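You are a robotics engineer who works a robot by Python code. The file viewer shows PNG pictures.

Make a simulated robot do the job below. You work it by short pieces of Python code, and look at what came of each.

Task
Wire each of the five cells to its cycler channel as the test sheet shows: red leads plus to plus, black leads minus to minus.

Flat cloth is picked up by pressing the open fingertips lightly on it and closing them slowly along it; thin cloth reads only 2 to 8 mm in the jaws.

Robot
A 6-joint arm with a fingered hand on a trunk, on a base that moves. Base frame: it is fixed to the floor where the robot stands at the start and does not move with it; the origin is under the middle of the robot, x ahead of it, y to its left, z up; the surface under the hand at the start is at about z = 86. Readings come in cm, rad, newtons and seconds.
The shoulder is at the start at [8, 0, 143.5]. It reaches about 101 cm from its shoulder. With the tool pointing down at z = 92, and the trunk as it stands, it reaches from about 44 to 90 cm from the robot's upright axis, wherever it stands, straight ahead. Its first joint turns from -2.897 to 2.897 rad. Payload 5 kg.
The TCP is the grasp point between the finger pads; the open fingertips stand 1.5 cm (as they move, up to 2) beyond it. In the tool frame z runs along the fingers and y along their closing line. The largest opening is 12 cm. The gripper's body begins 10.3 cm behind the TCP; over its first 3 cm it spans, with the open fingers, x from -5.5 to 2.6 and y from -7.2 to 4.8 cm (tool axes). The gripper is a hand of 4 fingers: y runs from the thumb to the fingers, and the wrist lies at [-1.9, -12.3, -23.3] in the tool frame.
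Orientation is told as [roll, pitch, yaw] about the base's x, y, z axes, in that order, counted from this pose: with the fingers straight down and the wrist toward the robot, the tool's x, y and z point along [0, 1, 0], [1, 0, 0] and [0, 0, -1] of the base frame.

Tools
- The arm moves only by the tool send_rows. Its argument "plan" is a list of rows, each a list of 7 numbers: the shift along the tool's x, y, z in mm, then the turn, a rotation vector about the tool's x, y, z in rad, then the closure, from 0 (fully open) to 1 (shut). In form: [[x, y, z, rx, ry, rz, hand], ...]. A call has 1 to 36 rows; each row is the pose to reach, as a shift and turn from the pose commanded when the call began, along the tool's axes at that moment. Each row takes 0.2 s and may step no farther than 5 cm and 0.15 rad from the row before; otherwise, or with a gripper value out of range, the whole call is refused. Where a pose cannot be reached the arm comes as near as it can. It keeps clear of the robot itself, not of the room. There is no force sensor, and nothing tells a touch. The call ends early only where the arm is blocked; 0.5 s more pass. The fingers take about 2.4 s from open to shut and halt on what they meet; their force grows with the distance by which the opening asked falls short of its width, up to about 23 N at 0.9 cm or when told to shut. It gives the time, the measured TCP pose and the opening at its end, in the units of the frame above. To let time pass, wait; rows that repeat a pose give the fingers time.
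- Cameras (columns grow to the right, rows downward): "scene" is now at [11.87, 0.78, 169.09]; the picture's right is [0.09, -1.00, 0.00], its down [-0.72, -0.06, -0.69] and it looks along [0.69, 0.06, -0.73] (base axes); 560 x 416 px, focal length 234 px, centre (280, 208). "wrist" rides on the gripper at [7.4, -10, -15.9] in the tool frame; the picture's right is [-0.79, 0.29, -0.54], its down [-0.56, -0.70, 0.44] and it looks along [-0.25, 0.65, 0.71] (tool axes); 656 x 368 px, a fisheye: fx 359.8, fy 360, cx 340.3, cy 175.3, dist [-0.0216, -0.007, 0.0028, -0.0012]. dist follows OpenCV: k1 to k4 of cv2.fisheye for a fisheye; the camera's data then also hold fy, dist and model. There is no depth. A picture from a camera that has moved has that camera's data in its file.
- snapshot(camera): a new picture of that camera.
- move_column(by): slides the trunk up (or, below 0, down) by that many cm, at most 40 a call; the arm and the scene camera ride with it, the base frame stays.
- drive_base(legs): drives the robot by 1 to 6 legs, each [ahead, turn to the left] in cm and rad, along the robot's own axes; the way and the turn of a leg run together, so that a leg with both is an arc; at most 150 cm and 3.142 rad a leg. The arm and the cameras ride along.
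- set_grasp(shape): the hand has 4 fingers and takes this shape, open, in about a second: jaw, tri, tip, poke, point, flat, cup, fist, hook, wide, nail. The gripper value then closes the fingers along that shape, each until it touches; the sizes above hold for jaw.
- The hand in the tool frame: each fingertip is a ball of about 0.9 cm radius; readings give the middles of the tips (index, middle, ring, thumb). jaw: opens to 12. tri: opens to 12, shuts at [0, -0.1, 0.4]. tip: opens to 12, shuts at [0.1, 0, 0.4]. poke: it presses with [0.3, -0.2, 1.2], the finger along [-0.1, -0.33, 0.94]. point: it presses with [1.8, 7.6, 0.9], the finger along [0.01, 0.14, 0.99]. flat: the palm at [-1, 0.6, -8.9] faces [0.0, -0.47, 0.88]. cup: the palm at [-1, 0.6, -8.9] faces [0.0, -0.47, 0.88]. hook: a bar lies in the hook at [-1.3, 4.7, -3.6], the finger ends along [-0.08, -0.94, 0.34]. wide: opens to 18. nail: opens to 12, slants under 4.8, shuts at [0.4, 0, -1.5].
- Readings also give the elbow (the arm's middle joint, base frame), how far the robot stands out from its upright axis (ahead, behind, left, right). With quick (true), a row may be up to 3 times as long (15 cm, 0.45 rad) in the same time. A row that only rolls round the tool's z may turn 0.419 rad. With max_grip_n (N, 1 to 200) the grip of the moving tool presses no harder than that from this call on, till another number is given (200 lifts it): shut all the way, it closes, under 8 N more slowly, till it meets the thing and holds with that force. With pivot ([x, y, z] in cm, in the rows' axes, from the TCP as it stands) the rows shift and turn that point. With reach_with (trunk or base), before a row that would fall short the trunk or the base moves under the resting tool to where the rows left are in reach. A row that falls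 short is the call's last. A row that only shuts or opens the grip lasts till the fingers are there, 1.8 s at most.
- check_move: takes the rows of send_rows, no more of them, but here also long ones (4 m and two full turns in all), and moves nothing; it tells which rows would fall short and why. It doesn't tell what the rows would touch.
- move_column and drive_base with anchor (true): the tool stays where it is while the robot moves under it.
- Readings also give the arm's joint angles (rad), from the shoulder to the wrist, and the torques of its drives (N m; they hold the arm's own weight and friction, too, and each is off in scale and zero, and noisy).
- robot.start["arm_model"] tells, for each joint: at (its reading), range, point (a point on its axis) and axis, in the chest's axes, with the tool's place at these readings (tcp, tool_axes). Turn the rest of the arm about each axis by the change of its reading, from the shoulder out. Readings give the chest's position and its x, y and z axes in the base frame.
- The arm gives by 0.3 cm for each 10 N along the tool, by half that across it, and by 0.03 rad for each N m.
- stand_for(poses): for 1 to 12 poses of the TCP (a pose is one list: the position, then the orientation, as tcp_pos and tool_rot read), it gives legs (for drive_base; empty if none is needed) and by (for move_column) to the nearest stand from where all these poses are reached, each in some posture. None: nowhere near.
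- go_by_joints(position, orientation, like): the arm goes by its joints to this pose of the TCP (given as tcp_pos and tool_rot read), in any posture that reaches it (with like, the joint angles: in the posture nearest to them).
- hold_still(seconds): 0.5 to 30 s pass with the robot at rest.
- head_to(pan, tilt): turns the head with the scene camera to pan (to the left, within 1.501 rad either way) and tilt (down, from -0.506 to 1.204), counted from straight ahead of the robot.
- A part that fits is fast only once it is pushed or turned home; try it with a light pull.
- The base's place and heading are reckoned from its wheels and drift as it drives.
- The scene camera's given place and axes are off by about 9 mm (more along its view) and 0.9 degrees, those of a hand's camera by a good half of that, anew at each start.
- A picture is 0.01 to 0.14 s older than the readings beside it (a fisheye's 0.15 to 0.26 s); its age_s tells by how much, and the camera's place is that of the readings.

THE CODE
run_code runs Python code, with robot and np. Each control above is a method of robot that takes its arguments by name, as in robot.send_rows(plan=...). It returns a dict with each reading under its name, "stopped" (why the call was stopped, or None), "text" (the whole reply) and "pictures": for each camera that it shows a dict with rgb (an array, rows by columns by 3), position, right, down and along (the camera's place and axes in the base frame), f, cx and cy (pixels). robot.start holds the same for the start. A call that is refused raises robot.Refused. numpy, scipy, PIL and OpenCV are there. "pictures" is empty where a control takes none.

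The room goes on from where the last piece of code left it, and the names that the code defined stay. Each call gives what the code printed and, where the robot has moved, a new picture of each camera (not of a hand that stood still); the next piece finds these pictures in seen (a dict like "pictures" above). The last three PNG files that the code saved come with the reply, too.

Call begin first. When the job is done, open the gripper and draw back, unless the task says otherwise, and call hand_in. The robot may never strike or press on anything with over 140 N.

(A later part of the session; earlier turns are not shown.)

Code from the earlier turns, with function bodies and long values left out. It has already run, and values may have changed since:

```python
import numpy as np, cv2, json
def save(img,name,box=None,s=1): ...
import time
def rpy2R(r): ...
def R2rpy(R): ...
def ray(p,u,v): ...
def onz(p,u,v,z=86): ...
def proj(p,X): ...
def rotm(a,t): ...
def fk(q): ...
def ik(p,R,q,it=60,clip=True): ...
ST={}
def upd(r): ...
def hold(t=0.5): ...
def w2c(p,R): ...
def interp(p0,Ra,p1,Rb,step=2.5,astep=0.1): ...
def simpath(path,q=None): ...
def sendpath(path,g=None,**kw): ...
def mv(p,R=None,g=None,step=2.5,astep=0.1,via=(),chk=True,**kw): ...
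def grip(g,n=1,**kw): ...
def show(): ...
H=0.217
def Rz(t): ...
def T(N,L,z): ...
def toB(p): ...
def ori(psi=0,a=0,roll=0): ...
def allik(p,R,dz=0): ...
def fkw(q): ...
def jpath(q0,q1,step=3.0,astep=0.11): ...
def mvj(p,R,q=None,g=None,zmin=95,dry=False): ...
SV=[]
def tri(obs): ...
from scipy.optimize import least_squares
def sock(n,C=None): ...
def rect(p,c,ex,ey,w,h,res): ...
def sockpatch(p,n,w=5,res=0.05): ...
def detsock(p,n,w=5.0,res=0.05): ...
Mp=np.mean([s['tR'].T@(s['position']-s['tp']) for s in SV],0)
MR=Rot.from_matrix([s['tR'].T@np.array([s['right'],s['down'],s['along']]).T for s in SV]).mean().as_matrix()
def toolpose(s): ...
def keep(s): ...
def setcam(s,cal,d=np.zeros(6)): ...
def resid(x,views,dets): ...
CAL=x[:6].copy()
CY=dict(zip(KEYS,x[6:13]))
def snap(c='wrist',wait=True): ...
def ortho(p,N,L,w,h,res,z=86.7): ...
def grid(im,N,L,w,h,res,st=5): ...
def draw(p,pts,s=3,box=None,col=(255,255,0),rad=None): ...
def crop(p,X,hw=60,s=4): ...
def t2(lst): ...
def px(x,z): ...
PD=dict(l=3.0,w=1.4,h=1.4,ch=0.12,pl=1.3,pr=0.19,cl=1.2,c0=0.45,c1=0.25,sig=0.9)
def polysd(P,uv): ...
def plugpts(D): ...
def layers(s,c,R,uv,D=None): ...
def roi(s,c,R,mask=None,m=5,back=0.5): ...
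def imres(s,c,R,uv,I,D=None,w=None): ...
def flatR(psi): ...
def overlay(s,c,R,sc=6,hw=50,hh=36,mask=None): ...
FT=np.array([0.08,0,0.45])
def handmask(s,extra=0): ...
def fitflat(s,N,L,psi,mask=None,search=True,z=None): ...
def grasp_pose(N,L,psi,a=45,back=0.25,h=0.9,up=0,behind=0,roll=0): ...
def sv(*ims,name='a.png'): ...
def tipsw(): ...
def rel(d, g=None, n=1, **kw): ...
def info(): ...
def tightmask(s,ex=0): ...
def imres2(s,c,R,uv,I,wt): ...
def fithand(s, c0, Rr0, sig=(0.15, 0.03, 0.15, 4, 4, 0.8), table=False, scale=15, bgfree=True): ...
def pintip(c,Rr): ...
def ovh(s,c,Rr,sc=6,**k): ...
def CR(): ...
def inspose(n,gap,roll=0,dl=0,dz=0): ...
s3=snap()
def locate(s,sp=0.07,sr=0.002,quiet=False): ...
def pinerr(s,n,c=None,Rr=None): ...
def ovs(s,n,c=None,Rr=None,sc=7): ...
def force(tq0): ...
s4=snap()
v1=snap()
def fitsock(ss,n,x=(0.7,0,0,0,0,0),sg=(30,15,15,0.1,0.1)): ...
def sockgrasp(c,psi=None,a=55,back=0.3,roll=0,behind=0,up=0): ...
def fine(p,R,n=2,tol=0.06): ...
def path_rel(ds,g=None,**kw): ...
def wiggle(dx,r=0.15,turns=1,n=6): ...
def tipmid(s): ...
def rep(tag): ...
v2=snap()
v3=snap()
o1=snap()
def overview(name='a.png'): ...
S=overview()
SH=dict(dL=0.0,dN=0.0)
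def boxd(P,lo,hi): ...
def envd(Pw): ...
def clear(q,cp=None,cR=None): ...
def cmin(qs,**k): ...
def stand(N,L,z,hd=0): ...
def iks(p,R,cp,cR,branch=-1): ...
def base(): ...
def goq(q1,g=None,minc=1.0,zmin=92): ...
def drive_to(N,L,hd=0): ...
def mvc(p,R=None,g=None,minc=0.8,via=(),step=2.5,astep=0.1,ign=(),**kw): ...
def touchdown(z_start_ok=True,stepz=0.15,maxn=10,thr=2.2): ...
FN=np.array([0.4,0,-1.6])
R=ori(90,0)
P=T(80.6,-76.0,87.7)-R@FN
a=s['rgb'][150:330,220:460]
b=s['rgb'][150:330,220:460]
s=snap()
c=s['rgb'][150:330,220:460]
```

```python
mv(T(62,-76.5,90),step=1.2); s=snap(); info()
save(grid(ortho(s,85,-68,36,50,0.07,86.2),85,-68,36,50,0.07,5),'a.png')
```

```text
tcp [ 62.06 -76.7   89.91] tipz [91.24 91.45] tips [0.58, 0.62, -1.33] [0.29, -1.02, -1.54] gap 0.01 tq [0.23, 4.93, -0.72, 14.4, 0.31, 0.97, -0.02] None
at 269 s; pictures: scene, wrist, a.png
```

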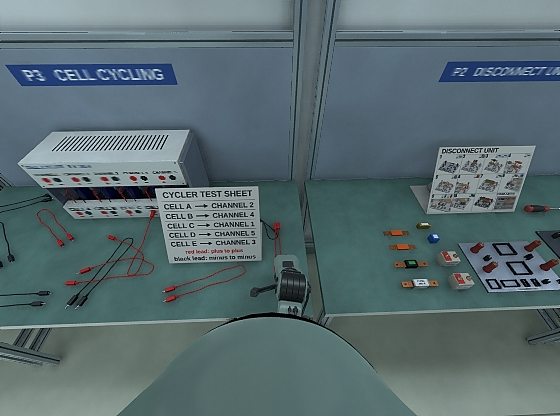

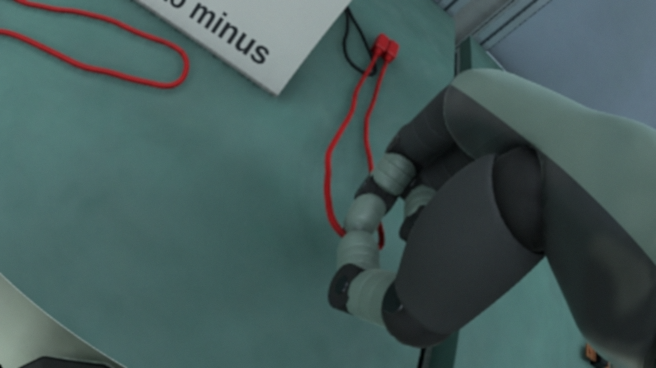

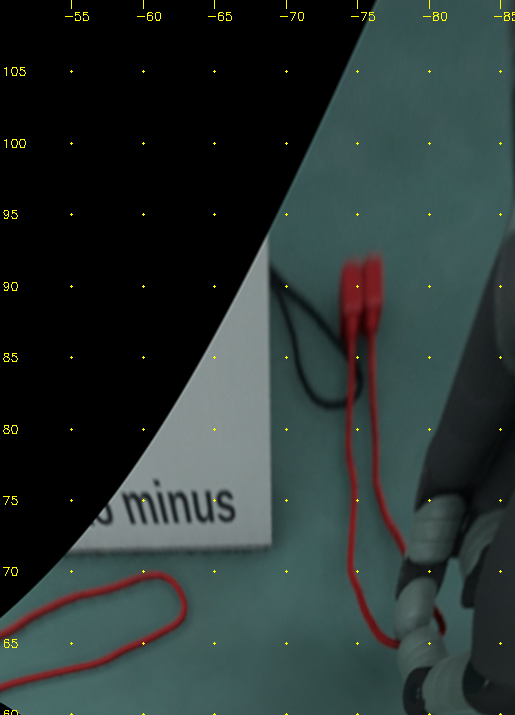

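```python
mv(T(50,-78,92),step=1.0); s=snap(); info()
save(grid(ortho(s,75,-68,36,50,0.07,86.2),75,-68,36,50,0.07,5),'a.png')
```

```text
tcp [ 60.95 -76.74  90.16] tipz [91.49 91.7 ] tips [0.58, 0.62, -1.33] [0.29, -1.02, -1.54] gap 0.01 tq [-1.41, 5.01, 0.36, 14.57, 0.34, 0.94, 0.03] None
at 270 s; pictures: scene, wrist, a.png
```

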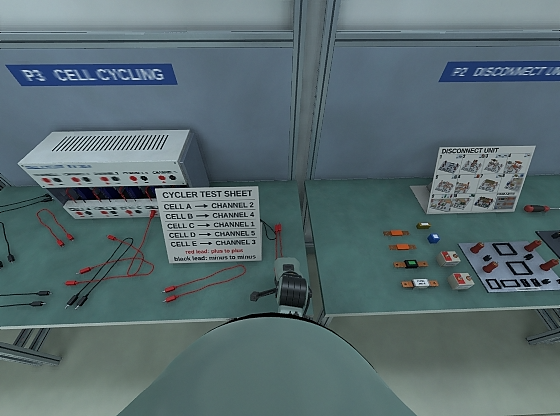

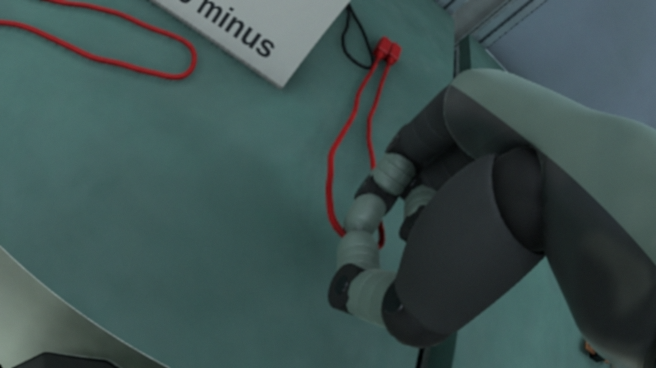

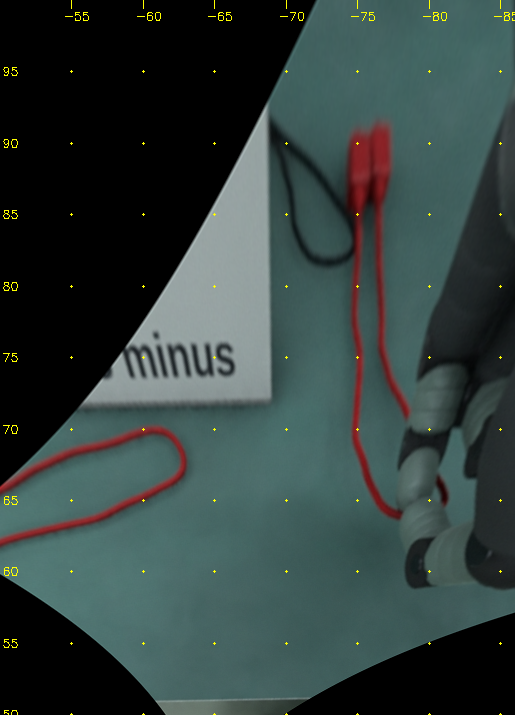

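```python
print(ST['r']['text'][:50])
_sp=sendpath
def sendpath(path,g=None,**kw):
    r=_sp(path,g,**kw); e=np.linalg.norm(ST['p']-path[-1][0])
    if e>0.8:
        raise RuntimeError(f"fell short by {e:.1f}: "+' | '.join(l for l in r['text'].split('\n') if not any(l.startswith(k) for k in ('time_s','finger','joint','chest','head','trunk travel','stands','shape','robot x'))))
    return r
mv(T(72,-78,102),step=1.5); upd(robot.move_column(by=10)); mv(T(72,-78,124),step=1.5); hold(2); show()
S=snap('scene'); save(S['rgb'],'a.png',(200,150,360,330),4)
```

```text
time_s: 270.3
tcp_pos: [76.04, -61.82, 90.16]
tool
Traceback (most recent call last):
  File "code44", line 9, in <module>
    mv(T(72,-78,102),step=1.5); upd(robot.move_column(by=10)); mv(T(72,-78,124),step=1.5); hold(2); show()
                                                               ~~^^^^^^^^^^^^^^^^^^^^^^^^
  File "code4", line 29, in mv
    if e>0.3 or j>0.6: raise RuntimeError(f'path bad err {e:.2f} jump {j:.2f} q {s[int(np.argmax([x[1] for x in s]))][0].round(2)}')
                       ^^^^^^^^^^^^^^^^^^^^^^^^^^^^^^^^^^^^^^^^^^^^^^^^^^^^^^^^^^^^^^^^^^^^^^^^^^^^^^^^^^^^^^^^^^^^^^^^^^^^^^^^^^^^^
RuntimeError: path bad err 4.18 jump 0.04 q [ 0.13  0.4   0.    2.35  0.1  -2.01 -0.07]
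at 275 s; pictures: scene, wrist
```

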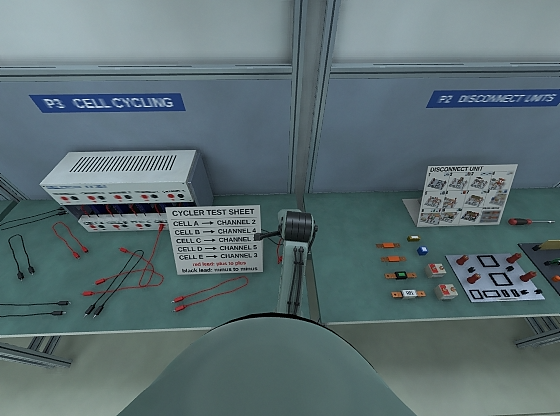

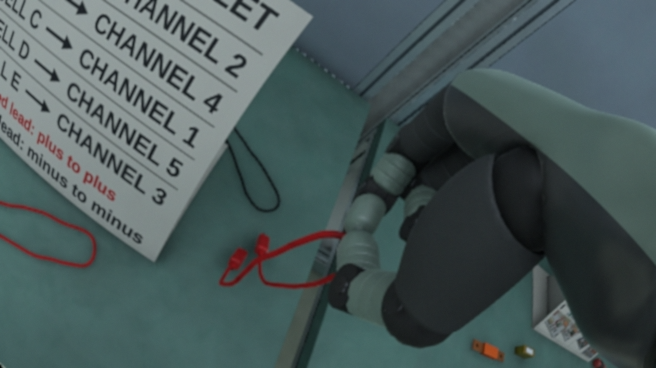

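```python
mv(T(72,-78,122),ori(90,0,-18),step=1.2); hold(1.5); s1=snap()
mv(T(65,-72,122),ori(90,0,-22),step=1.0); hold(1.5); s2=snap(); show()
sv(s1['rgb'],s2['rgb'])
```

```text
Traceback (most recent call last):
  File "code45", line 3, in <module>
    mv(T(65,-72,122),ori(90,0,-22),step=1.0); hold(1.5); s2=snap(); show()
    ~~^^^^^^^^^^^^^^^^^^^^^^^^^^^^^^^^^^^^^^
  File "code4", line 29, in mv
    if e>0.3 or j>0.6: raise RuntimeError(f'path bad err {e:.2f} jump {j:.2f} q {s[int(np.argmax([x[1] for x in s]))][0].round(2)}')
                       ^^^^^^^^^^^^^^^^^^^^^^^^^^^^^^^^^^^^^^^^^^^^^^^^^^^^^^^^^^^^^^^^^^^^^^^^^^^^^^^^^^^^^^^^^^^^^^^^^^^^^^^^^^^^^
RuntimeError: path bad err 6.82 jump 0.03 q [-0.04 -0.14  0.    2.57 -0.02 -1.53  0.01]
at 280 s; pictures: scene, wrist
```

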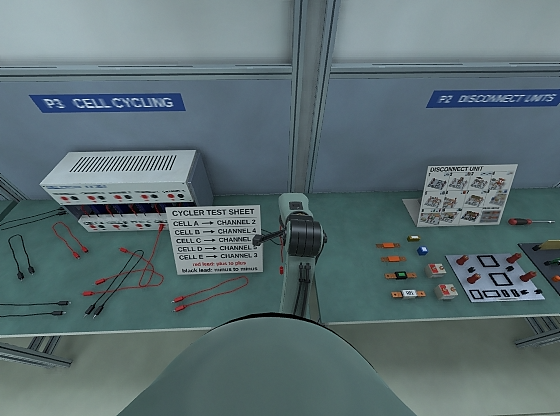

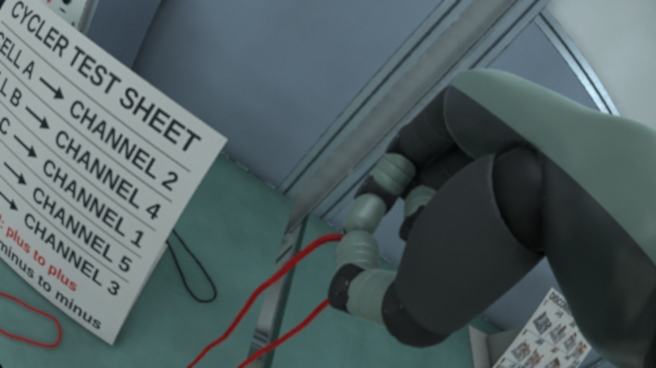

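```python
upd(robot.move_column(by=2))
b=base(); r=upd(robot.drive_base(legs=[[0,float(np.pi/2-b[2])]],anchor=True)); print(r['stopped'],base().round(2),toB(ST['p']).round(1)); show()
upd(robot.head_to(pan=-1.3,tilt=0.85))
p=toB(ST['p']); mv(T(67,p[1],p[2]),step=1.0); hold(1.0)
```

```text
None [ 16.32 -74.28   1.61] [ 72.1 -75.9 124. ]
p [ 86.75 -58.61 124.04] rpy [0.007, -0.311, 0.256] q [ 1.93  0.3   0.    2.19  0.3  -1.57 -0.21] gap 0.01 elbow [45.51, -62.83, 117.7] base [31.97, -68.97, 1.826] chest z 155.46 t 297.6
at 302 s; pictures: scene, wrist
```

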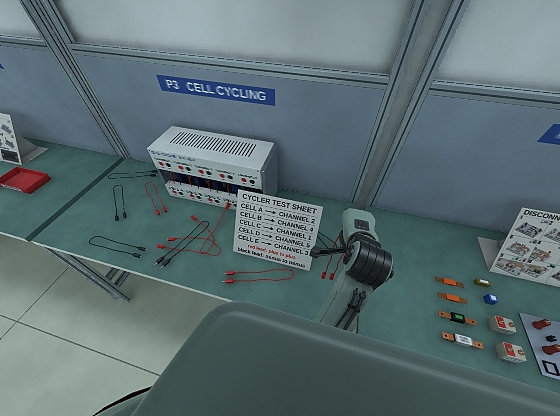

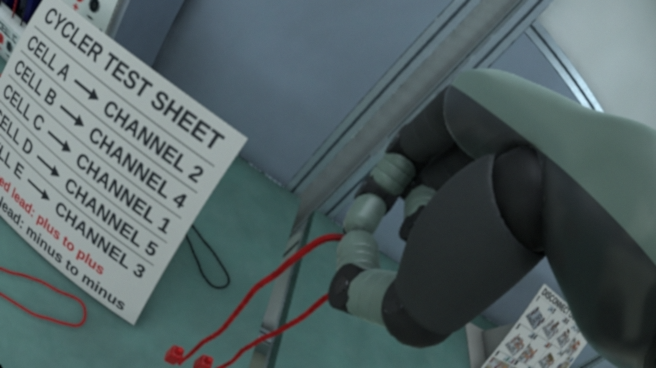

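```python
r=upd(robot.drive_base(legs=[[100,0]])); print(r['stopped'],base().round(2),toB(ST['p']).round(1)); hold(2)
upd(robot.head_to(pan=-1.4,tilt=0.85)); S=overview()
```

```text
None [12.69 26.86  1.6 ] [ 63.4  24.8 123.9]
at 316 s; pictures: scene, wrist, a.png
```

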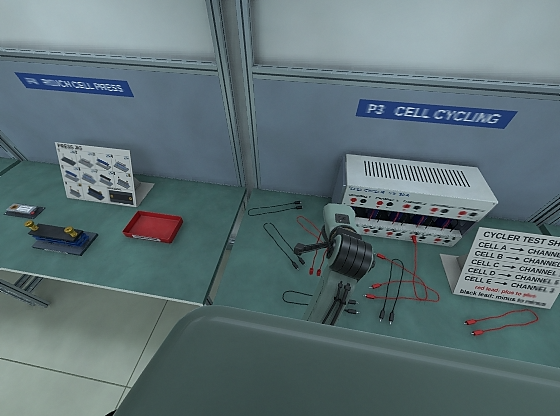

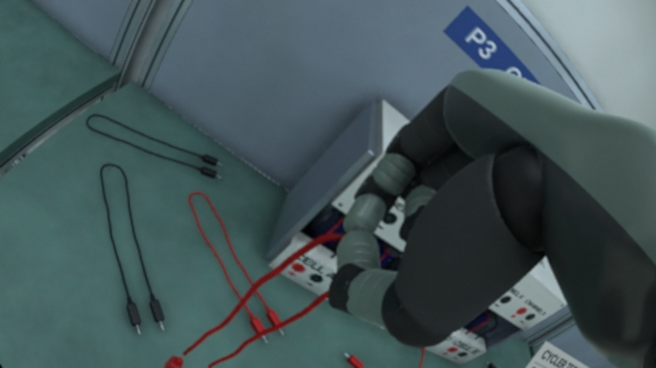

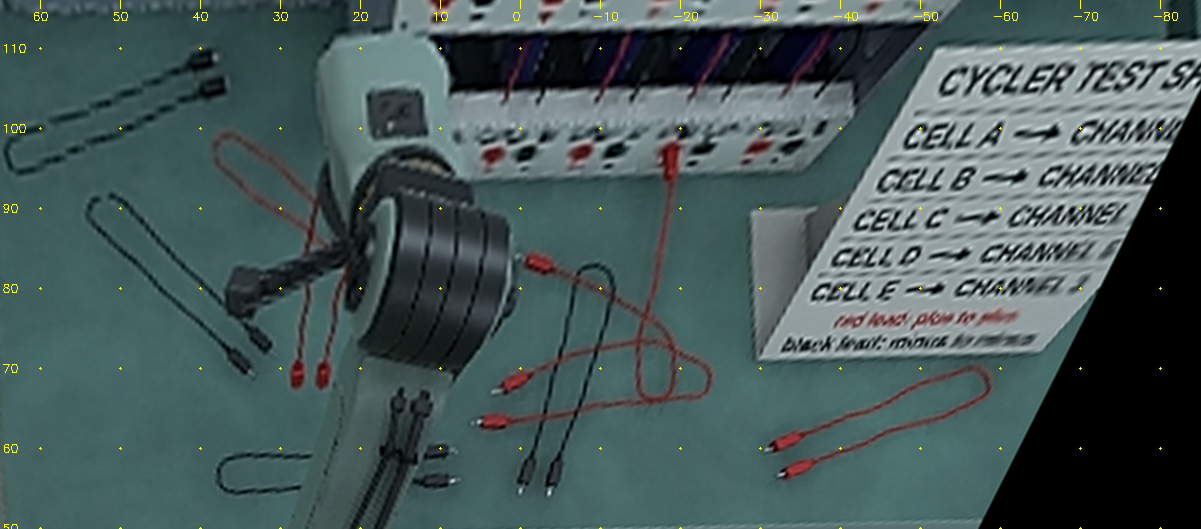

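```python
upd(robot.move_column(by=-3))
a=np.array([76,60.]); b=np.array([54,45.5]); d=(b-a)/np.linalg.norm(b-a); Lh=np.linalg.norm(b-a)
mv(T(*a,121),ori(123,0,-15),step=1.0); hold(2)
via=[(T(*(a+d*Lh*np.sin(t)),87+28.5*np.cos(t)),ori(123,0,-15*np.cos(t))) for t in np.radians([0,15,30,45,60,75])]
mv(T(*b,87.0),ori(123,0),via=via,step=1.0); s=snap(); show()
save(grid(ortho(s,68,52,36,44,0.07,86.2),68,52,36,44,0.07,5),'a.png')
```

```text
p [43.06 56.17 87.07] rpy [0.0, 0.003, 0.79] q [ 1.52 -0.14  0.    1.78  0.33 -1.09 -0.57] gap 0.01 elbow [3.27, 36.04, 111.61] base [7.06, 29.1, 1.818] chest z 152.59 t 343.1
at 343 s; pictures: scene, wrist, a.png
```

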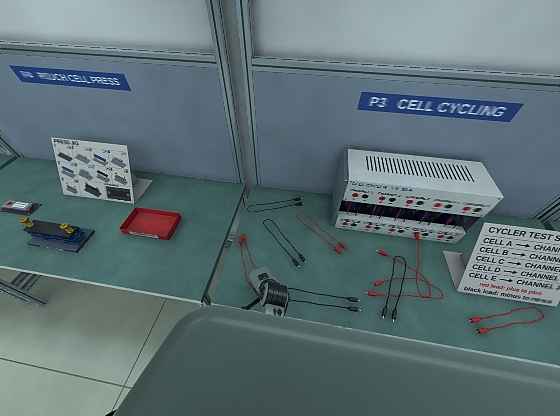

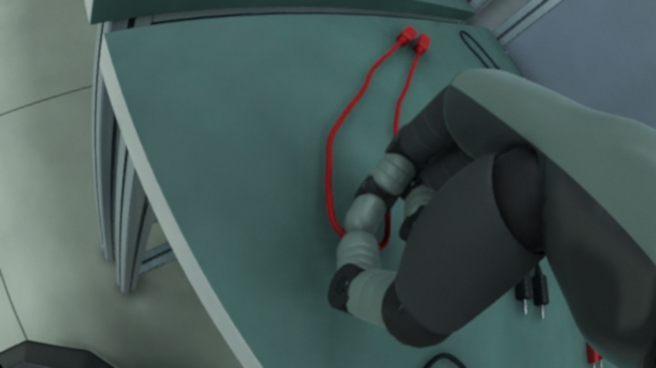

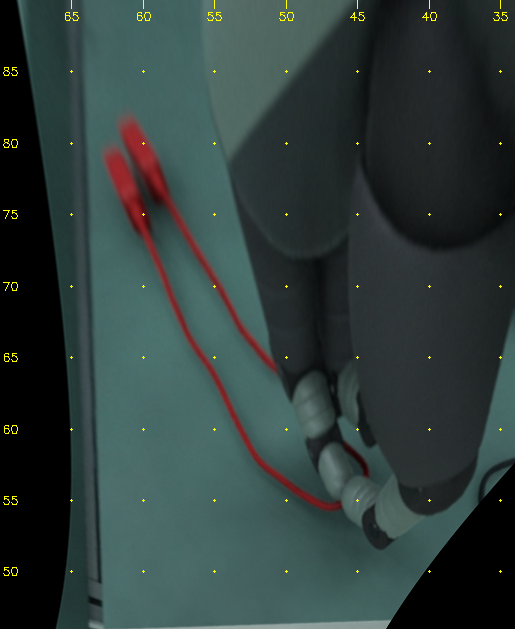

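```python
mv(T(52.5,42.5,85.8),step=0.7); grip(0.8,2); rel([0,0,6],n=4); upd(robot.set_grasp(shape='tip')); grip(0.8)
mv(T(62,48,100),ori(60,35)); s=snap(); show()
save(grid(ortho(s,70,50,36,44,0.07,86.2),70,50,36,44,0.07,5),'a.png')
```

```text
p [ 50.34  60.28 100.34] rpy [0.611, -0.001, -0.306] q [ 1.4  -0.13  0.    2.01 -0.06 -1.02  0.94] gap 2.52 elbow [3.2, 36.3, 111.59] base [7.06, 29.1, 1.818] chest z 152.59 t 353.9
at 354 s; pictures: scene, wrist, a.png
```

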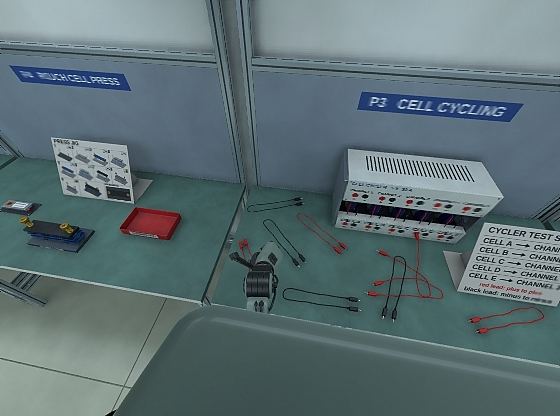

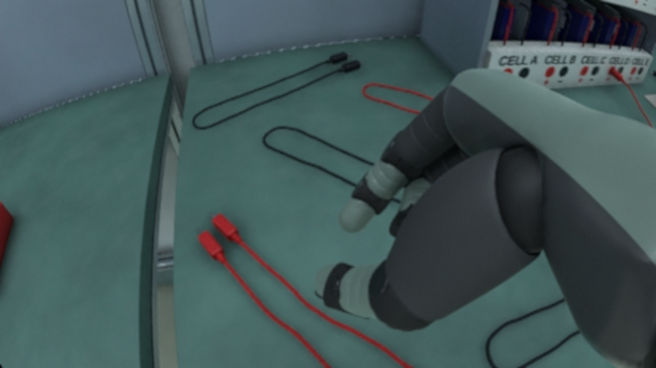

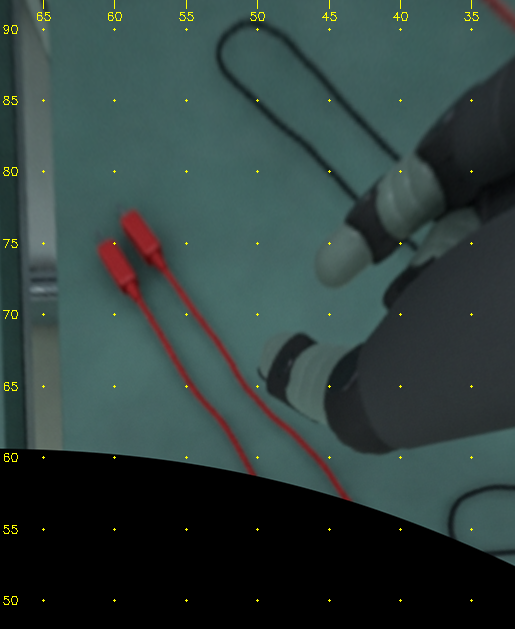

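```python
RES=0.05; TW,TH=57,31; ZC=101.5
def pcent(): return T(CY['N'],CY['L'],ZC)
acc=0; wsum=0
for s in SV[5:]:
    im,uv=rect(s,pcent(),-CR()[:,1],np.array([0,0,-1.]),TW,TH,RES)
    J=np.stack([np.gradient(uv,axis=1),np.gradient(uv,axis=0)],-1)/RES; q=np.linalg.svd(J,compute_uv=False)[...,1]
    m=(~handmask(s,6)).astype(np.uint8); m[:3]=0; m[-3:]=0; m[:,:3]=0; m[:,-3:]=0
    m=cv2.remap(m,uv[...,0],uv[...,1],cv2.INTER_NEAREST); soft=np.clip(cv2.distanceTransform(m,cv2.DIST_L2,3)/30,0,1)**2
    g=im.astype(np.float32); lum=g[...,1]*m
    bgd=cv2.GaussianBlur(cv2.dilate(lum,np.ones((61,61))),(0,0),12)
    w=(q/10)**6*soft
    acc=acc+g/np.maximum(bgd,20)[...,None]*w[...,None]; wsum=wsum+w
TEX=(acc/np.maximum(wsum,1e-12)[...,None]*180).astype(np.float32)
save(np.clip(TEX,0,255).astype(np.uint8),'a.png')
O=np.zeros(3)
def T(N,L,z): return O+Rz(H)@np.array([N,L,z],float)
def toB(p): return Rz(H).T@(np.array(p,float)-O)
_envd=envd
def envd(Pw):
    o=_envd(Pw-O); o['cycler']=boxd((Pw-T(CY['N'],CY['L'],0))@CR(),[0,-28.5,86],[21,28.5,117]); return o
import pickle; pickle.dump(dict(TEX=TEX,CY=CY,CAL=CAL,Mp=Mp,MR=MR,PD=PD),open('cal.pkl','wb'))
```

```text
at 354 s; pictures: a.png
```

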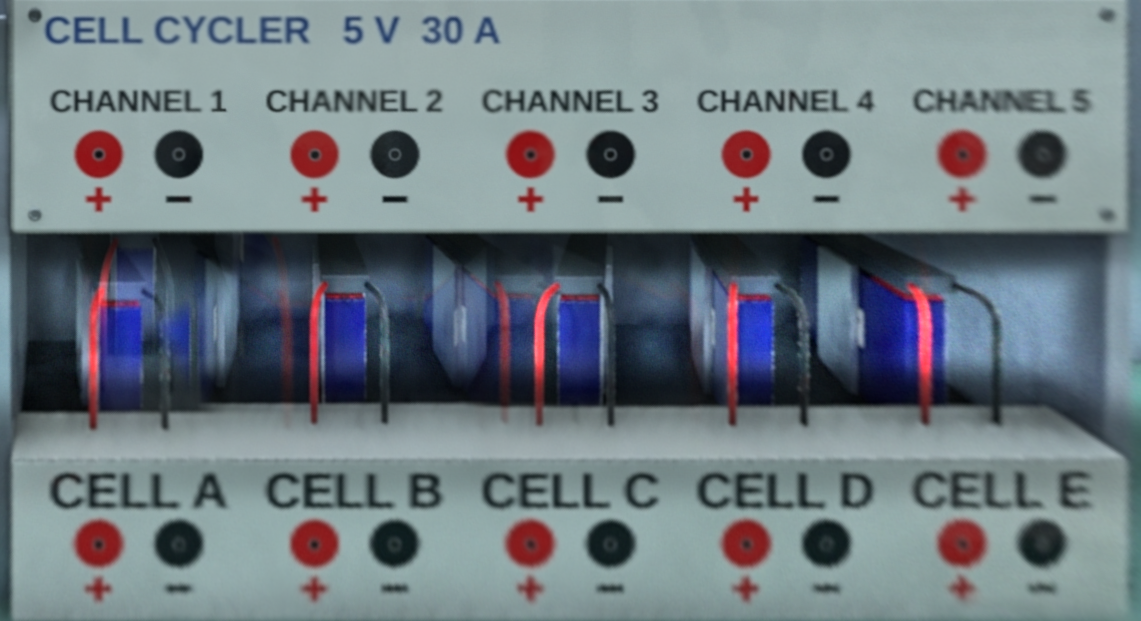

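```python
PATCH=[]
for i in range(5):
    x0=98.5+215.8*i
    PATCH+=[(x0-55,84,x0+10,120),(x0+5,84,x0+70,120),(x0+65,84,x0+138,120),(x0-32,123,x0+32,184),(x0+48,123,x0+112,184),(x0-22,182,x0+22,222),(x0+56,184,x0+104,216),
            (x0-55,467,x0+8,517),(x0+5,467,x0+70,517),(x0+70,467,x0+138,517),(x0-32,515,x0+32,573),(x0+48,515,x0+112,573),(x0-22,571,x0+22,608),(x0+56,574,x0+104,606)]
PATCH+=[(40,8,130,54),(135,8,225,54),(225,8,318,54),(335,8,410,54),(415,8,505,54),(20,200,52,228),(1090,200,1122,228)]
_s=SV[0]; uu,vv=np.meshgrid(np.arange(656*2)/2-0.25,np.arange(368*2)/2-0.25)
xd=(uu-_s['cx'])/_s['f']; yd=(vv-_s['cy'])/_s['fy']; td=np.hypot(xd,yd); th=td.copy(); kk=_s['dist']
for _ in range(8): th=td/(1+kk[0]*th**2+kk[1]*th**4+kk[2]*th**6+kk[3]*th**8)
RAYS=np.stack([np.sin(th)*xd/td,np.sin(th)*yd/td,np.cos(th)],-1).astype(np.float32)
def synth(s):
    M=CR().T@np.array([s['right'],s['down'],s['along']]).T; o=CR().T@(s['position']-pcent()); D=RAYS@M.T.astype(np.float32)
    t=np.where(D[...,0]>1e-3,-o[0]/np.maximum(D[...,0],1e-3),1e4)
    tx=((TW/2-(o[1]+t*D[...,1]))/RES).astype(np.float32); ty=((TH/2-(o[2]+t*D[...,2]))/RES).astype(np.float32)
    im=cv2.remap(TEX,tx,ty,cv2.INTER_LINEAR); im=cv2.resize(im,(656,368),interpolation=cv2.INTER_AREA)
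    return cv2.GaussianBlur(im,(0,0),0.6),cv2.resize(tx,(656,368),interpolation=cv2.INTER_AREA),cv2.resize(ty,(656,368),interpolation=cv2.INTER_AREA)
def match(s,rad=4,ncc=0.93):
    S,tx,ty=synth(s); I=s['rgb'].astype(np.float32); bad=handmask(s,2); out=[]
    bad[:rad+2]=True; bad[-rad-2:]=True; bad[:,:rad+2]=True; bad[:,-rad-2:]=True
    gx=cv2.Sobel(S,cv2.CV_32F,1,0,ksize=3)/8; gy=cv2.Sobel(S,cv2.CV_32F,0,1,ksize=3)/8
    for x0,y0,x1,y1 in PATCH:
        X=pcent()+CR()@np.array([0,TW/2-(x0+x1)/2*RES,TH/2-(y0+y1)/2*RES])
        if (X-s['position'])@s['along']<2: continue
        u0=proj(s,X)[0]
        if not(0<u0[0]<655 and 0<u0[1]<367): continue
        ya,yb,xa,xb=max(0,int(u0[1])-90),int(u0[1])+90,max(0,int(u0[0])-90),int(u0[0])+90
        a,b=tx[ya:yb,xa:xb],ty[ya:yb,xa:xb]; v,u=np.nonzero((a>x0)&(a<x1)&(b>y0)&(b<y1)); v+=ya; u+=xa
        if len(u)<60 or bad[v,u].mean()>0.15: continue
        k=~bad[v,u]; v,u=v[k],u[k]; t=S[v,u]; t0=t-t.mean(0); tn=np.linalg.norm(t0)
        sh=np.array([(i,j) for i in range(-rad,rad+1) for j in range(-rad,rad+1)])
        A=I[v[None]+sh[:,1:2],u[None]+sh[:,0:1]]; A=A-A.mean(1,keepdims=True); c=(A*t0).sum((1,2))/(np.sqrt((A**2).sum((1,2)))*tn+1e-6)
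        d=sh[c.argmax()].astype(float)
        if c.max()<ncc-0.08: continue
        G=np.stack([gx[v,u],gy[v,u]],-1); G=(G-G.mean(0)).reshape(-1,2); Hs=G.T@G
        for it in range(4):
            a=cv2.remap(I,(u+d[0]).astype(np.float32)[:,None],(v+d[1]).astype(np.float32)[:,None],cv2.INTER_CUBIC)[:,0]; a=a-a.mean(0)
            c=(a*t0).sum()/(np.linalg.norm(a)*tn); d=d-np.linalg.solve(Hs,G.T@(a*tn/np.linalg.norm(a)-t0).ravel())
        if c<ncc: continue
        w,V=np.linalg.eigh(Hs); out.append((X,u0+d,(V*np.sqrt(w/w.max())).T))
    return out
def locate(s,sp=0.07,sr=0.002,quiet=True,rad=4):
    setcam(s,CAL); d=np.zeros(6); M=[]
    for it in range(2):
        M=match(s,rad if it==0 else 2)
        if len(M)<2: setcam(s,CAL); print('locate: too few patches',len(M)); return 0
        X=np.array([m[0] for m in M]); U=np.array([m[1] for m in M]); W=np.array([m[2] for m in M])
        def f(d):
            setcam(s,CAL,d); return np.r_[d[:3]/sp,d[3:]/sr,(np.einsum('nij,nj->ni',W,proj(s,X)-U)/0.25).ravel()]
        so=least_squares(f,d,loss='soft_l1',x_scale=[.1]*3+[.003]*3); d=so.x; f(d)
    s['d']=d
    if not quiet: print('loc',len(M),(CR().T@d[:3]).round(2),(d[3:]*1000).round(1),'rms',(np.sqrt(np.mean(so.fun[6:]**2))*0.25).round(2))
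    return len(M)
t=time.time()
for s in (s3,s4,v1,v2,v3,o1): locate(s,quiet=False)
print(time.time()-t)
mv(T(60,30,112),ori(90,20,-10)); print(toB(ST['p']))
r=upd(robot.drive_base(legs=[[-98,0]])); b=base(); print(r['stopped'],b.round(2),toB(ST['p']).round(1)); S=overview()
```

```text
loc 9 [0.03 0.07 0.06] [-0.3 -0.2 -0.2] rms 0.1
loc 8 [-0.03  0.03  0.02] [-0.4 -0.1 -0.1] rms 0.12
loc 10 [-0.04  0.   -0.05] [ 0.1  0.5 -0.2] rms 0.11
loc 10 [-0.01  0.12 -0.03] [-0.5  0.1  0.7] rms 0.09
loc 17 [-0.01  0.03 -0.02] [-0.5  0.1  0.2] rms 0.06
loc 34 [ 0.06 -0.01 -0.03] [-1.  -0.4  0.2] rms 0.06
3.4512712955474854
[ 59.91239577  30.27072073 111.88      ]
None [ 16.04 -70.15   1.61] [ 63.3 -66.6 111.9]
at 363 s; pictures: scene, wrist, a.png
```

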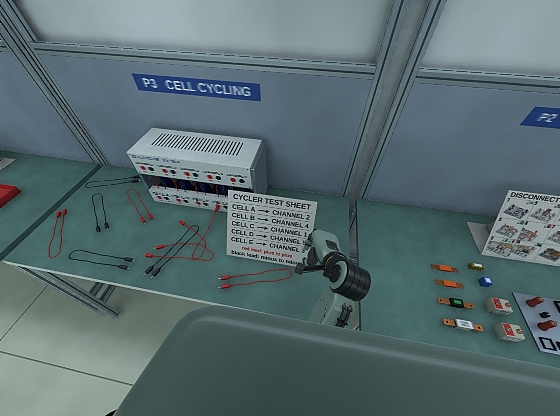

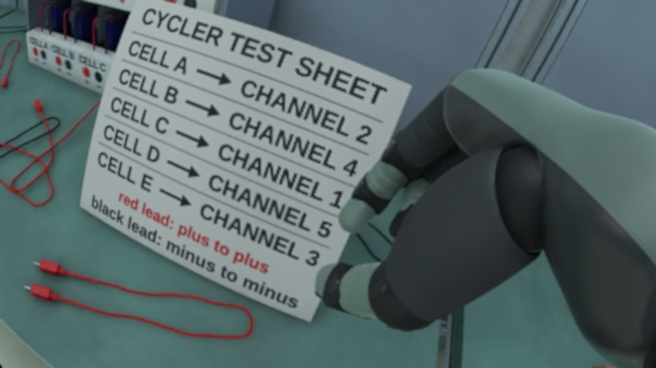

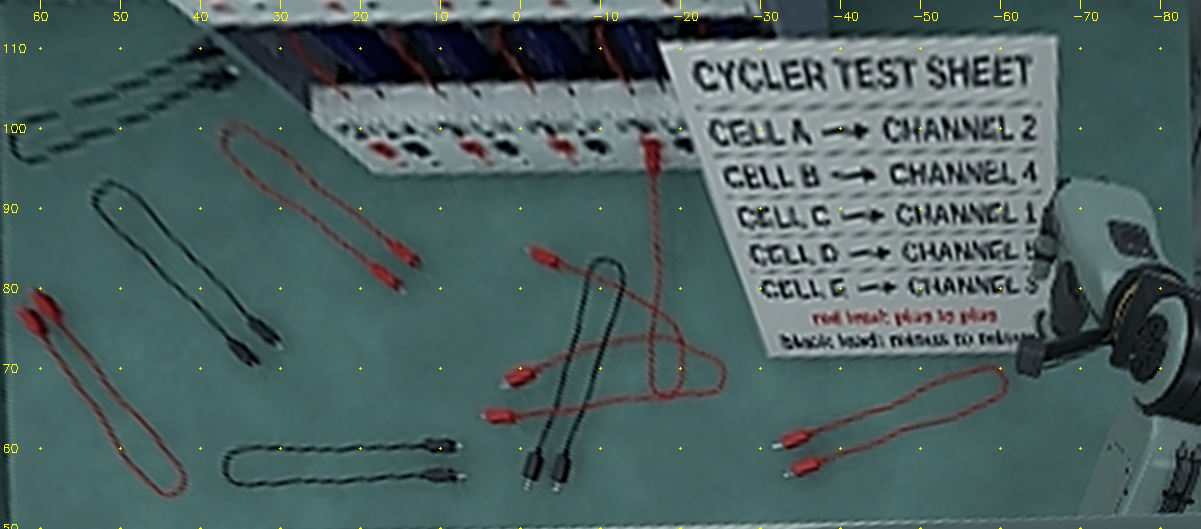

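```python
def reframe(cur,true):
    # cur: base-frame points as measured now; true: their bench coordinates
    global O,H
    cur=np.array(cur)[:,:2]; true=np.array(true,float)[:,:2]; a=cur-cur.mean(0); b=true-true.mean(0)
    H=float(np.arctan2((b[:,0]*a[:,1]-b[:,1]*a[:,0]).sum(),(a*b).sum())); O=np.r_[cur.mean(0)-Rz(H)[:2,:2]@true.mean(0),0]
    print('frame',O.round(2),round(H,4),'base',base().round(2))
s=snap(); c=[onz(s,80,206,86.1),onz(s,311,321.5,86.1)]; print([toB(x).round(1) for x in c])
reframe(c,[(73.2,-32.8),(73.8,-68.9)]); SH['dN']=0
def envd(Pw):
    P=(Pw-O)@Rz(H); out={}
    out['cycler']=boxd((Pw-T(CY['N'],CY['L'],0))@CR(),[0,-28.5,86],[21,28.5,117])
    Ps=P-[SH['dN'],SH['dL'],0]
    u=np.array([14.7,26.3]); ln=np.linalg.norm(u); u/=ln; q=Ps[:,[0,2]]-[73.5,86]
    b=boxd(np.stack([q@u,Ps[:,1],q@[u[1],-u[0]]],1),[0,-69.1,-0.2],[ln,-32.8,0.5])
    def rib(L0): return np.linalg.norm(np.maximum(np.stack([np.abs(Ps[:,1]-L0)-0.3,(Ps[:,0]-91.2)*0.96+(Ps[:,2]-86)*0.28,-(q@[u[1],-u[0]])],1),0),axis=1)
    out['sheet']=np.minimum(b,np.minimum(rib(-40.1),rib(-61.8)))
    out['wall']=119-P[:,0]; out['table']=boxd(P,[52,-250,80],[121,250,86])
    return out
upd(robot.move_column(by=-5))
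mvc(T(80,-80,97),ori(130,10),via=[(T(68,-79,102),ori(110,10))]); s=snap(); show()
save(grid(ortho(s,88,-70,24,28,0.045,86.2),88,-70,24,28,0.045,2),'a.png')
```

```text
[array([ 70.3, -32.1,  86.1]), array([ 71.3, -68.3,  86.1])]
frame [-3.1  -0.78  0.  ] 0.2266 base [ 18.59 -70.35   1.6 ]
Traceback (most recent call last):
  File "code52", line 21, in <module>
    mvc(T(80,-80,97),ori(130,10),via=[(T(68,-79,102),ori(110,10))]); s=snap(); show()
    ~~~^^^^^^^^^^^^^^^^^^^^^^^^^^^^^^^^^^^^^^^^^^^^^^^^^^^^^^^^^^^^
  File "code38", line 11, in mvc
    return sendpath(path,g,**kw)
  File "code44", line 7, in sendpath
    raise RuntimeError(f"fell short by {e:.1f}: "+' | '.join(l for l in r['text'].split('\n') if not any(l.startswith(k) for k in ('time_s','finger','joint','chest','head','trunk travel','stands','shape','robot x'))))
RuntimeError: fell short by 15.9: tcp_pos: [78.76, -58.19, 103.86] | tool_rot: [0.237, -0.077, 0.439] | elbow: [40.62, -61.71, 109.06] | out of reach, approached as far as the arm can: row 4 (row 4: the arm would meet the robot's body; short by 1.0 cm and 0.035 rad)
at 366 s; pictures: scene, wrist
```

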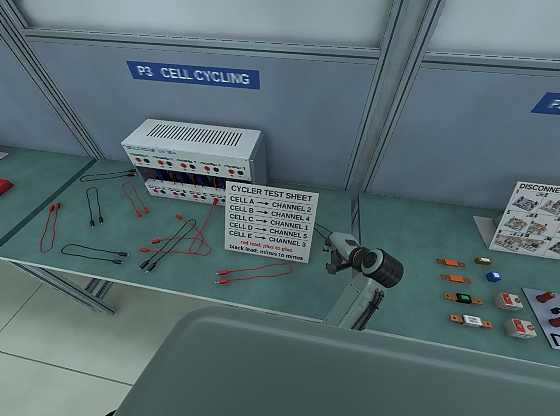

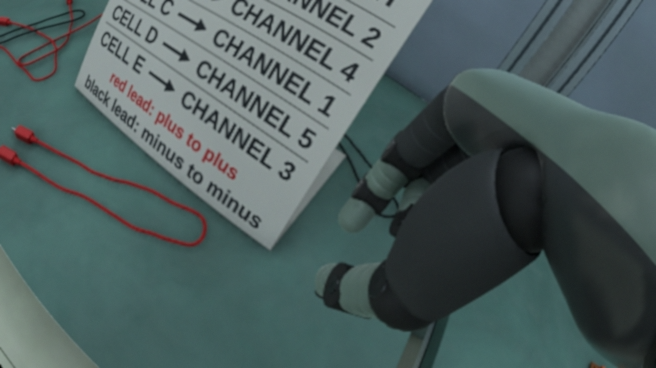

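```python
print(ST['r']['stands out'])
b=base(); r=upd(robot.drive_base(legs=[[0,float(-b[2])]],anchor=True)); print(r['stopped'],base().round(2),toB(ST['p']).round(1),ST['r']['stands out'])
upd(robot.head_to(pan=0.1,tilt=0.85))
mvc(T(80,-80,97),ori(130,10),via=[(T(72,-79,101),ori(110,10))]); s=snap(); show()
save(grid(ortho(s,88,-70,24,28,0.045,86.2),88,-70,24,28,0.045,2),'a.png')
```

```text
[29.6, 29.6, 33.8, 53.6]
None [ 18.47 -70.4   -0.  ] [ 66.9 -74.3 103.9] [53.8, 29.6, 33.8, 33.8]
p [ 92.99 -60.67  97.29] rpy [0.173, -0.002, 0.927] q [ 0.43  0.4   0.    1.51  0.66 -1.71 -0.91] gap 2.52 elbow [57.83, -67.28, 111.64] base [30.69, -64.93, 0.224] chest z 148.01 t 383.7
at 384 s; pictures: scene, wrist, a.png
```

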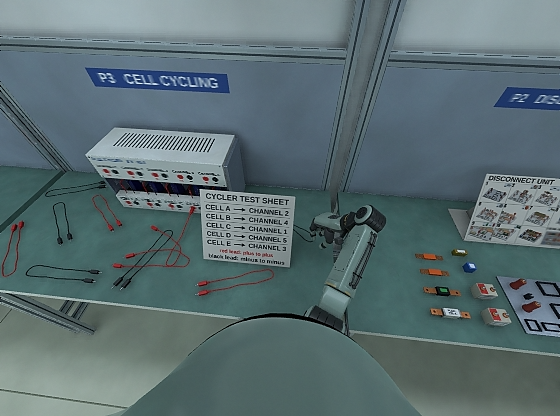

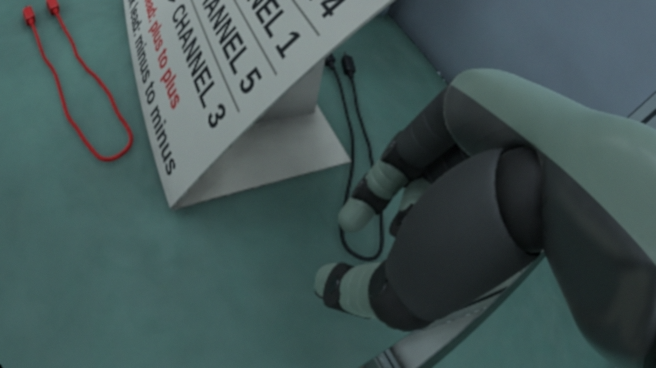

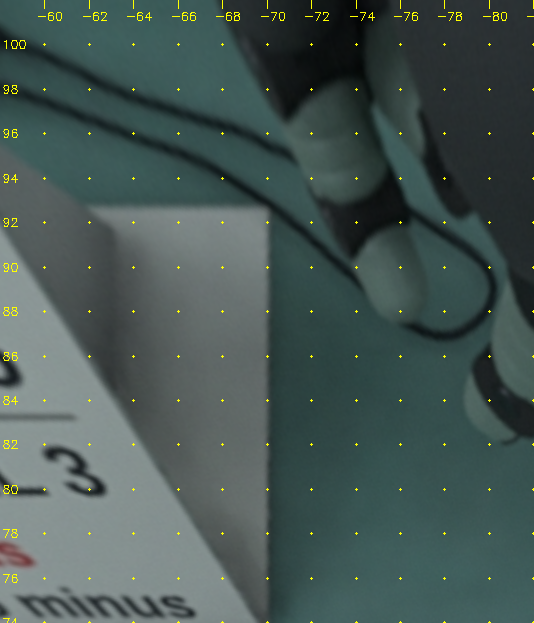

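```python
SH['dL']=-1.2
upd(robot.set_grasp(shape='nail')); grip(0.86,2)
def nailpinch(N,L,psi):
    R=ori(psi,0); P=T(N,L,87.6)-R@FN
    mvc(P+[0,0,3],R,ign=('table',)); mv(P,R,step=1); s=snap(); a=s['rgb'][150:330,220:460]
    print(touchdown(thr=2.0,maxn=7))
    grip(1.0,3,max_grip_n=5); s=snap(); b=s['rgb'][150:330,220:460]
    rel([0,0,3],n=5); info(); s=snap(); c=s['rgb'][150:330,220:460]
    save(np.hstack([a,b,c]),'a.png',None,1.5)
nailpinch(87.45,-79.25,132)
```

```text
(5, array([ 0.2, -0.9, -3.6]), array([87.08, 87.09]))
tcp [ 87.35 -79.66  88.14] tipz [89.52 89.69] tips [0.67, 0.64, -1.38] [0.3, -1.05, -1.55] gap 0.0 tq [-1.28, 19.6, -0.23, 14.28, 1.74, 0.4, -0.06] None
at 398 s; pictures: scene, wrist, a.png
```

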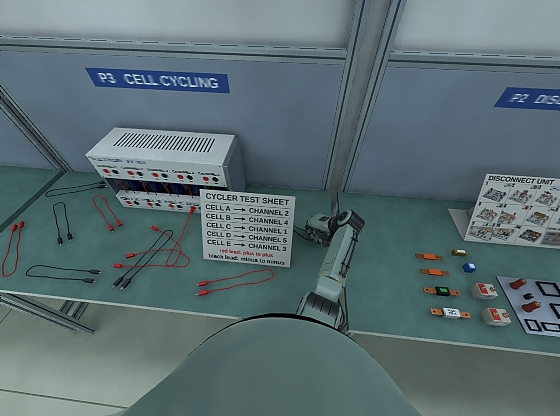

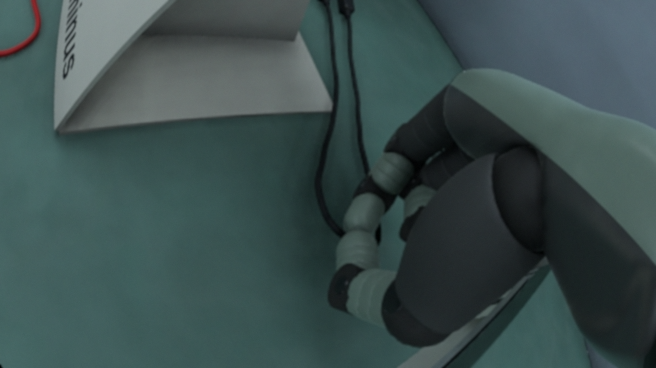

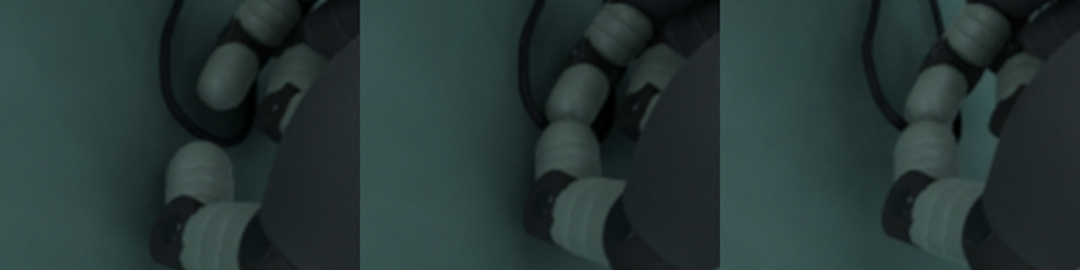

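```python
mvc(T(88,-92,108),ori(140,0,-10),via=[(T(90,-90,95),ori(145,0))],step=1.0); s1=snap()
mvc(T(84,-81,121),ori(125,0,-20),step=1.0); hold(2); s2=snap(); show()
sv(s1['rgb'],s2['rgb'])
```

```text
p [ 96.87 -60.81 120.95] rpy [0.005, -0.355, 0.834] q [ 0.5   0.53  0.    1.92  0.88 -1.75 -0.62] gap 0.0 elbow [61.62, -69.73, 114.53] base [30.69, -64.93, 0.224] chest z 147.96 t 410.7
at 411 s; pictures: scene, wrist, a.png
```

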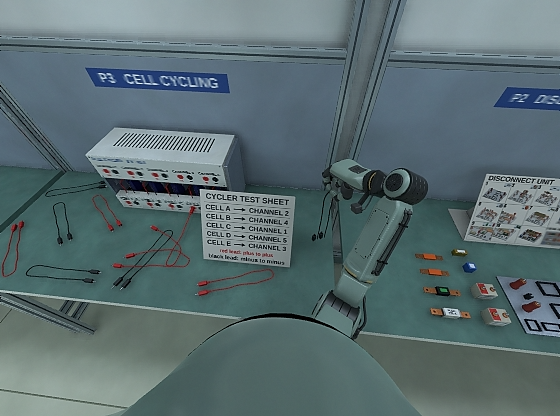

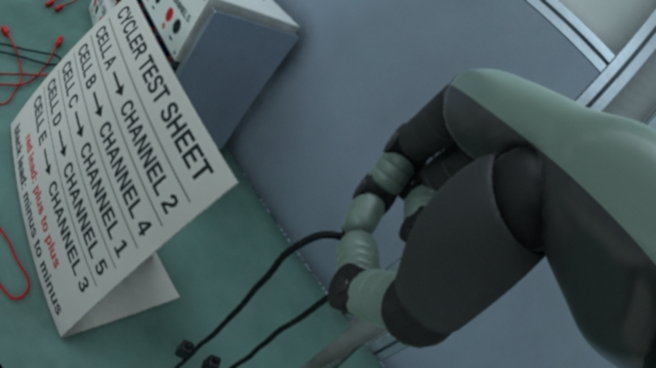

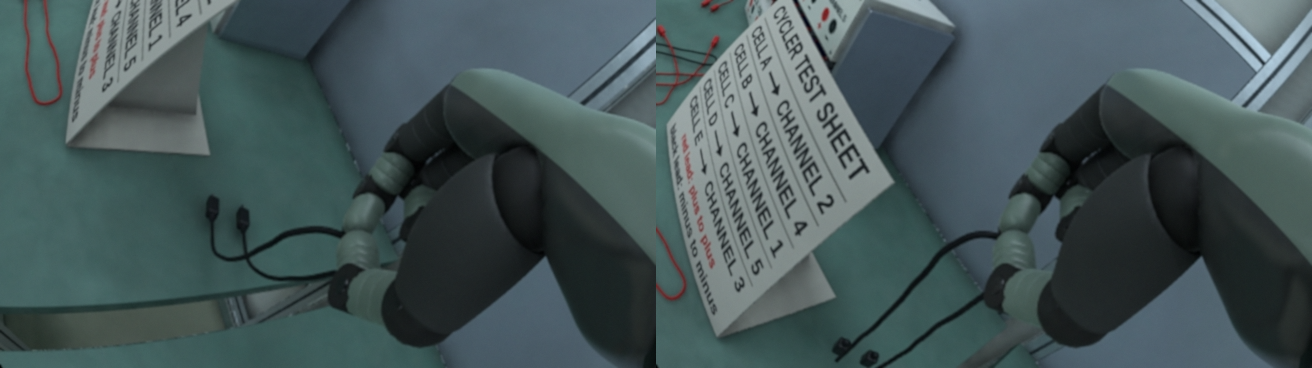

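```python
upd(robot.drive_base(legs=[[-9,0]],anchor=True)); upd(robot.move_column(by=5,anchor=True)); show()
a=np.array([60,-57.]); b=np.array([65,-83.]); d=(b-a)/np.linalg.norm(b-a); Lh=np.linalg.norm(b-a)
mvc(T(*a,120),ori(170,0,-25),via=[(T(64,-77,121),ori(150,0,-22))],step=0.9); hold(2.5)
via=[(T(*(a+d*Lh*np.sin(t)),87+28.5*np.cos(t)),ori(170+15*np.sin(t),0,-25*np.cos(t))) for t in np.radians([0,15,30,45,60,75])]
mvc(T(*b,86.5),ori(185,0),via=via,step=1.0,ign=('table',)); s=snap(); show()
save(grid(ortho(s,63,-66,44,28,0.06,86.3),63,-66,44,28,0.06,5),'a.png')
```

```text
p [ 96.79 -60.78 120.95] rpy [0.003, -0.352, 0.835] q [ 0.43  0.62  0.    1.57  0.81 -1.54 -0.78] gap 0.0 elbow [55.81, -70.76, 122.14] base [21.83, -66.89, 0.228] chest z 152.79 t 418.2
Traceback (most recent call last):
  File "code56", line 6, in <module>
    mvc(T(*b,86.5),ori(185,0),via=via,step=1.0,ign=('table',)); s=snap(); show()
    ~~~^^^^^^^^^^^^^^^^^^^^^^^^^^^^^^^^^^^^^^^^^^^^^^^^^^^^^^^
  File "code38", line 8, in mvc
    if e>0.3 or j>0.6: raise RuntimeError(f'path bad err {e:.2f} jump {j:.2f} q {sm[int(np.argmax([x[1] for x in sm]))][0].round(2)}')
                       ^^^^^^^^^^^^^^^^^^^^^^^^^^^^^^^^^^^^^^^^^^^^^^^^^^^^^^^^^^^^^^^^^^^^^^^^^^^^^^^^^^^^^^^^^^^^^^^^^^^^^^^^^^^^^^^
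RuntimeError: path bad err 5.86 jump 0.03 q [ 0.46  0.44  0.    1.49  1.05 -2.01 -1.53]
at 431 s; pictures: scene, wrist
```

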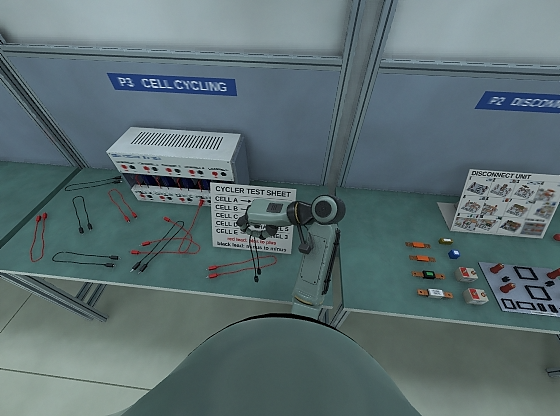

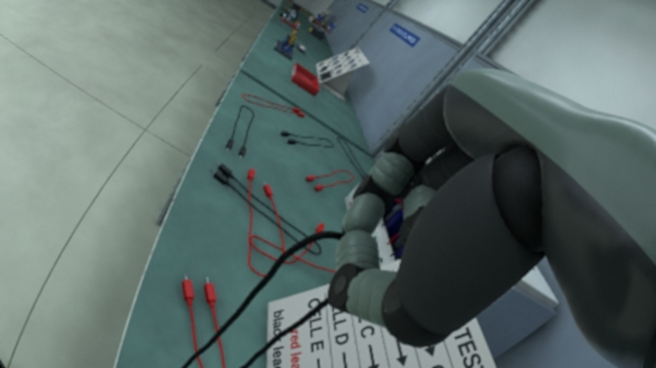

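```python
S=snap('scene'); print('plugs at',toB(onz(S,258,276,92)).round(1),'tcp',toB(ST['p']).round(1))
via=[(T(*(a+d*Lh*np.sin(t)),87+28.5*np.cos(t)),ori(170-15*np.sin(t),-12*np.sin(t),-25*np.cos(t)**0.5)) for t in np.radians([0,15,30,45,60,75])]
mvc(T(*b,87),ori(155,-10,-5),via=via,step=1.0,ign=('table',)); s=snap(); show()
save(grid(ortho(s,63,-66,44,28,0.06,86.3),63,-66,44,28,0.06,5),'a.png')
```

```text
plugs at [ 60.4 -56.8  92. ] tcp [ 59.9 -57.1 120.1]
p [ 78.84 -67.16  86.9 ] rpy [-0.175, -0.089, 1.364] q [ 0.56  0.23  0.    1.31  0.75 -1.5  -1.8 ] gap 0.0 elbow [41.81, -69.77, 114.11] base [21.83, -66.89, 0.228] chest z 152.78 t 446.8
at 447 s; pictures: scene, wrist, a.png
```

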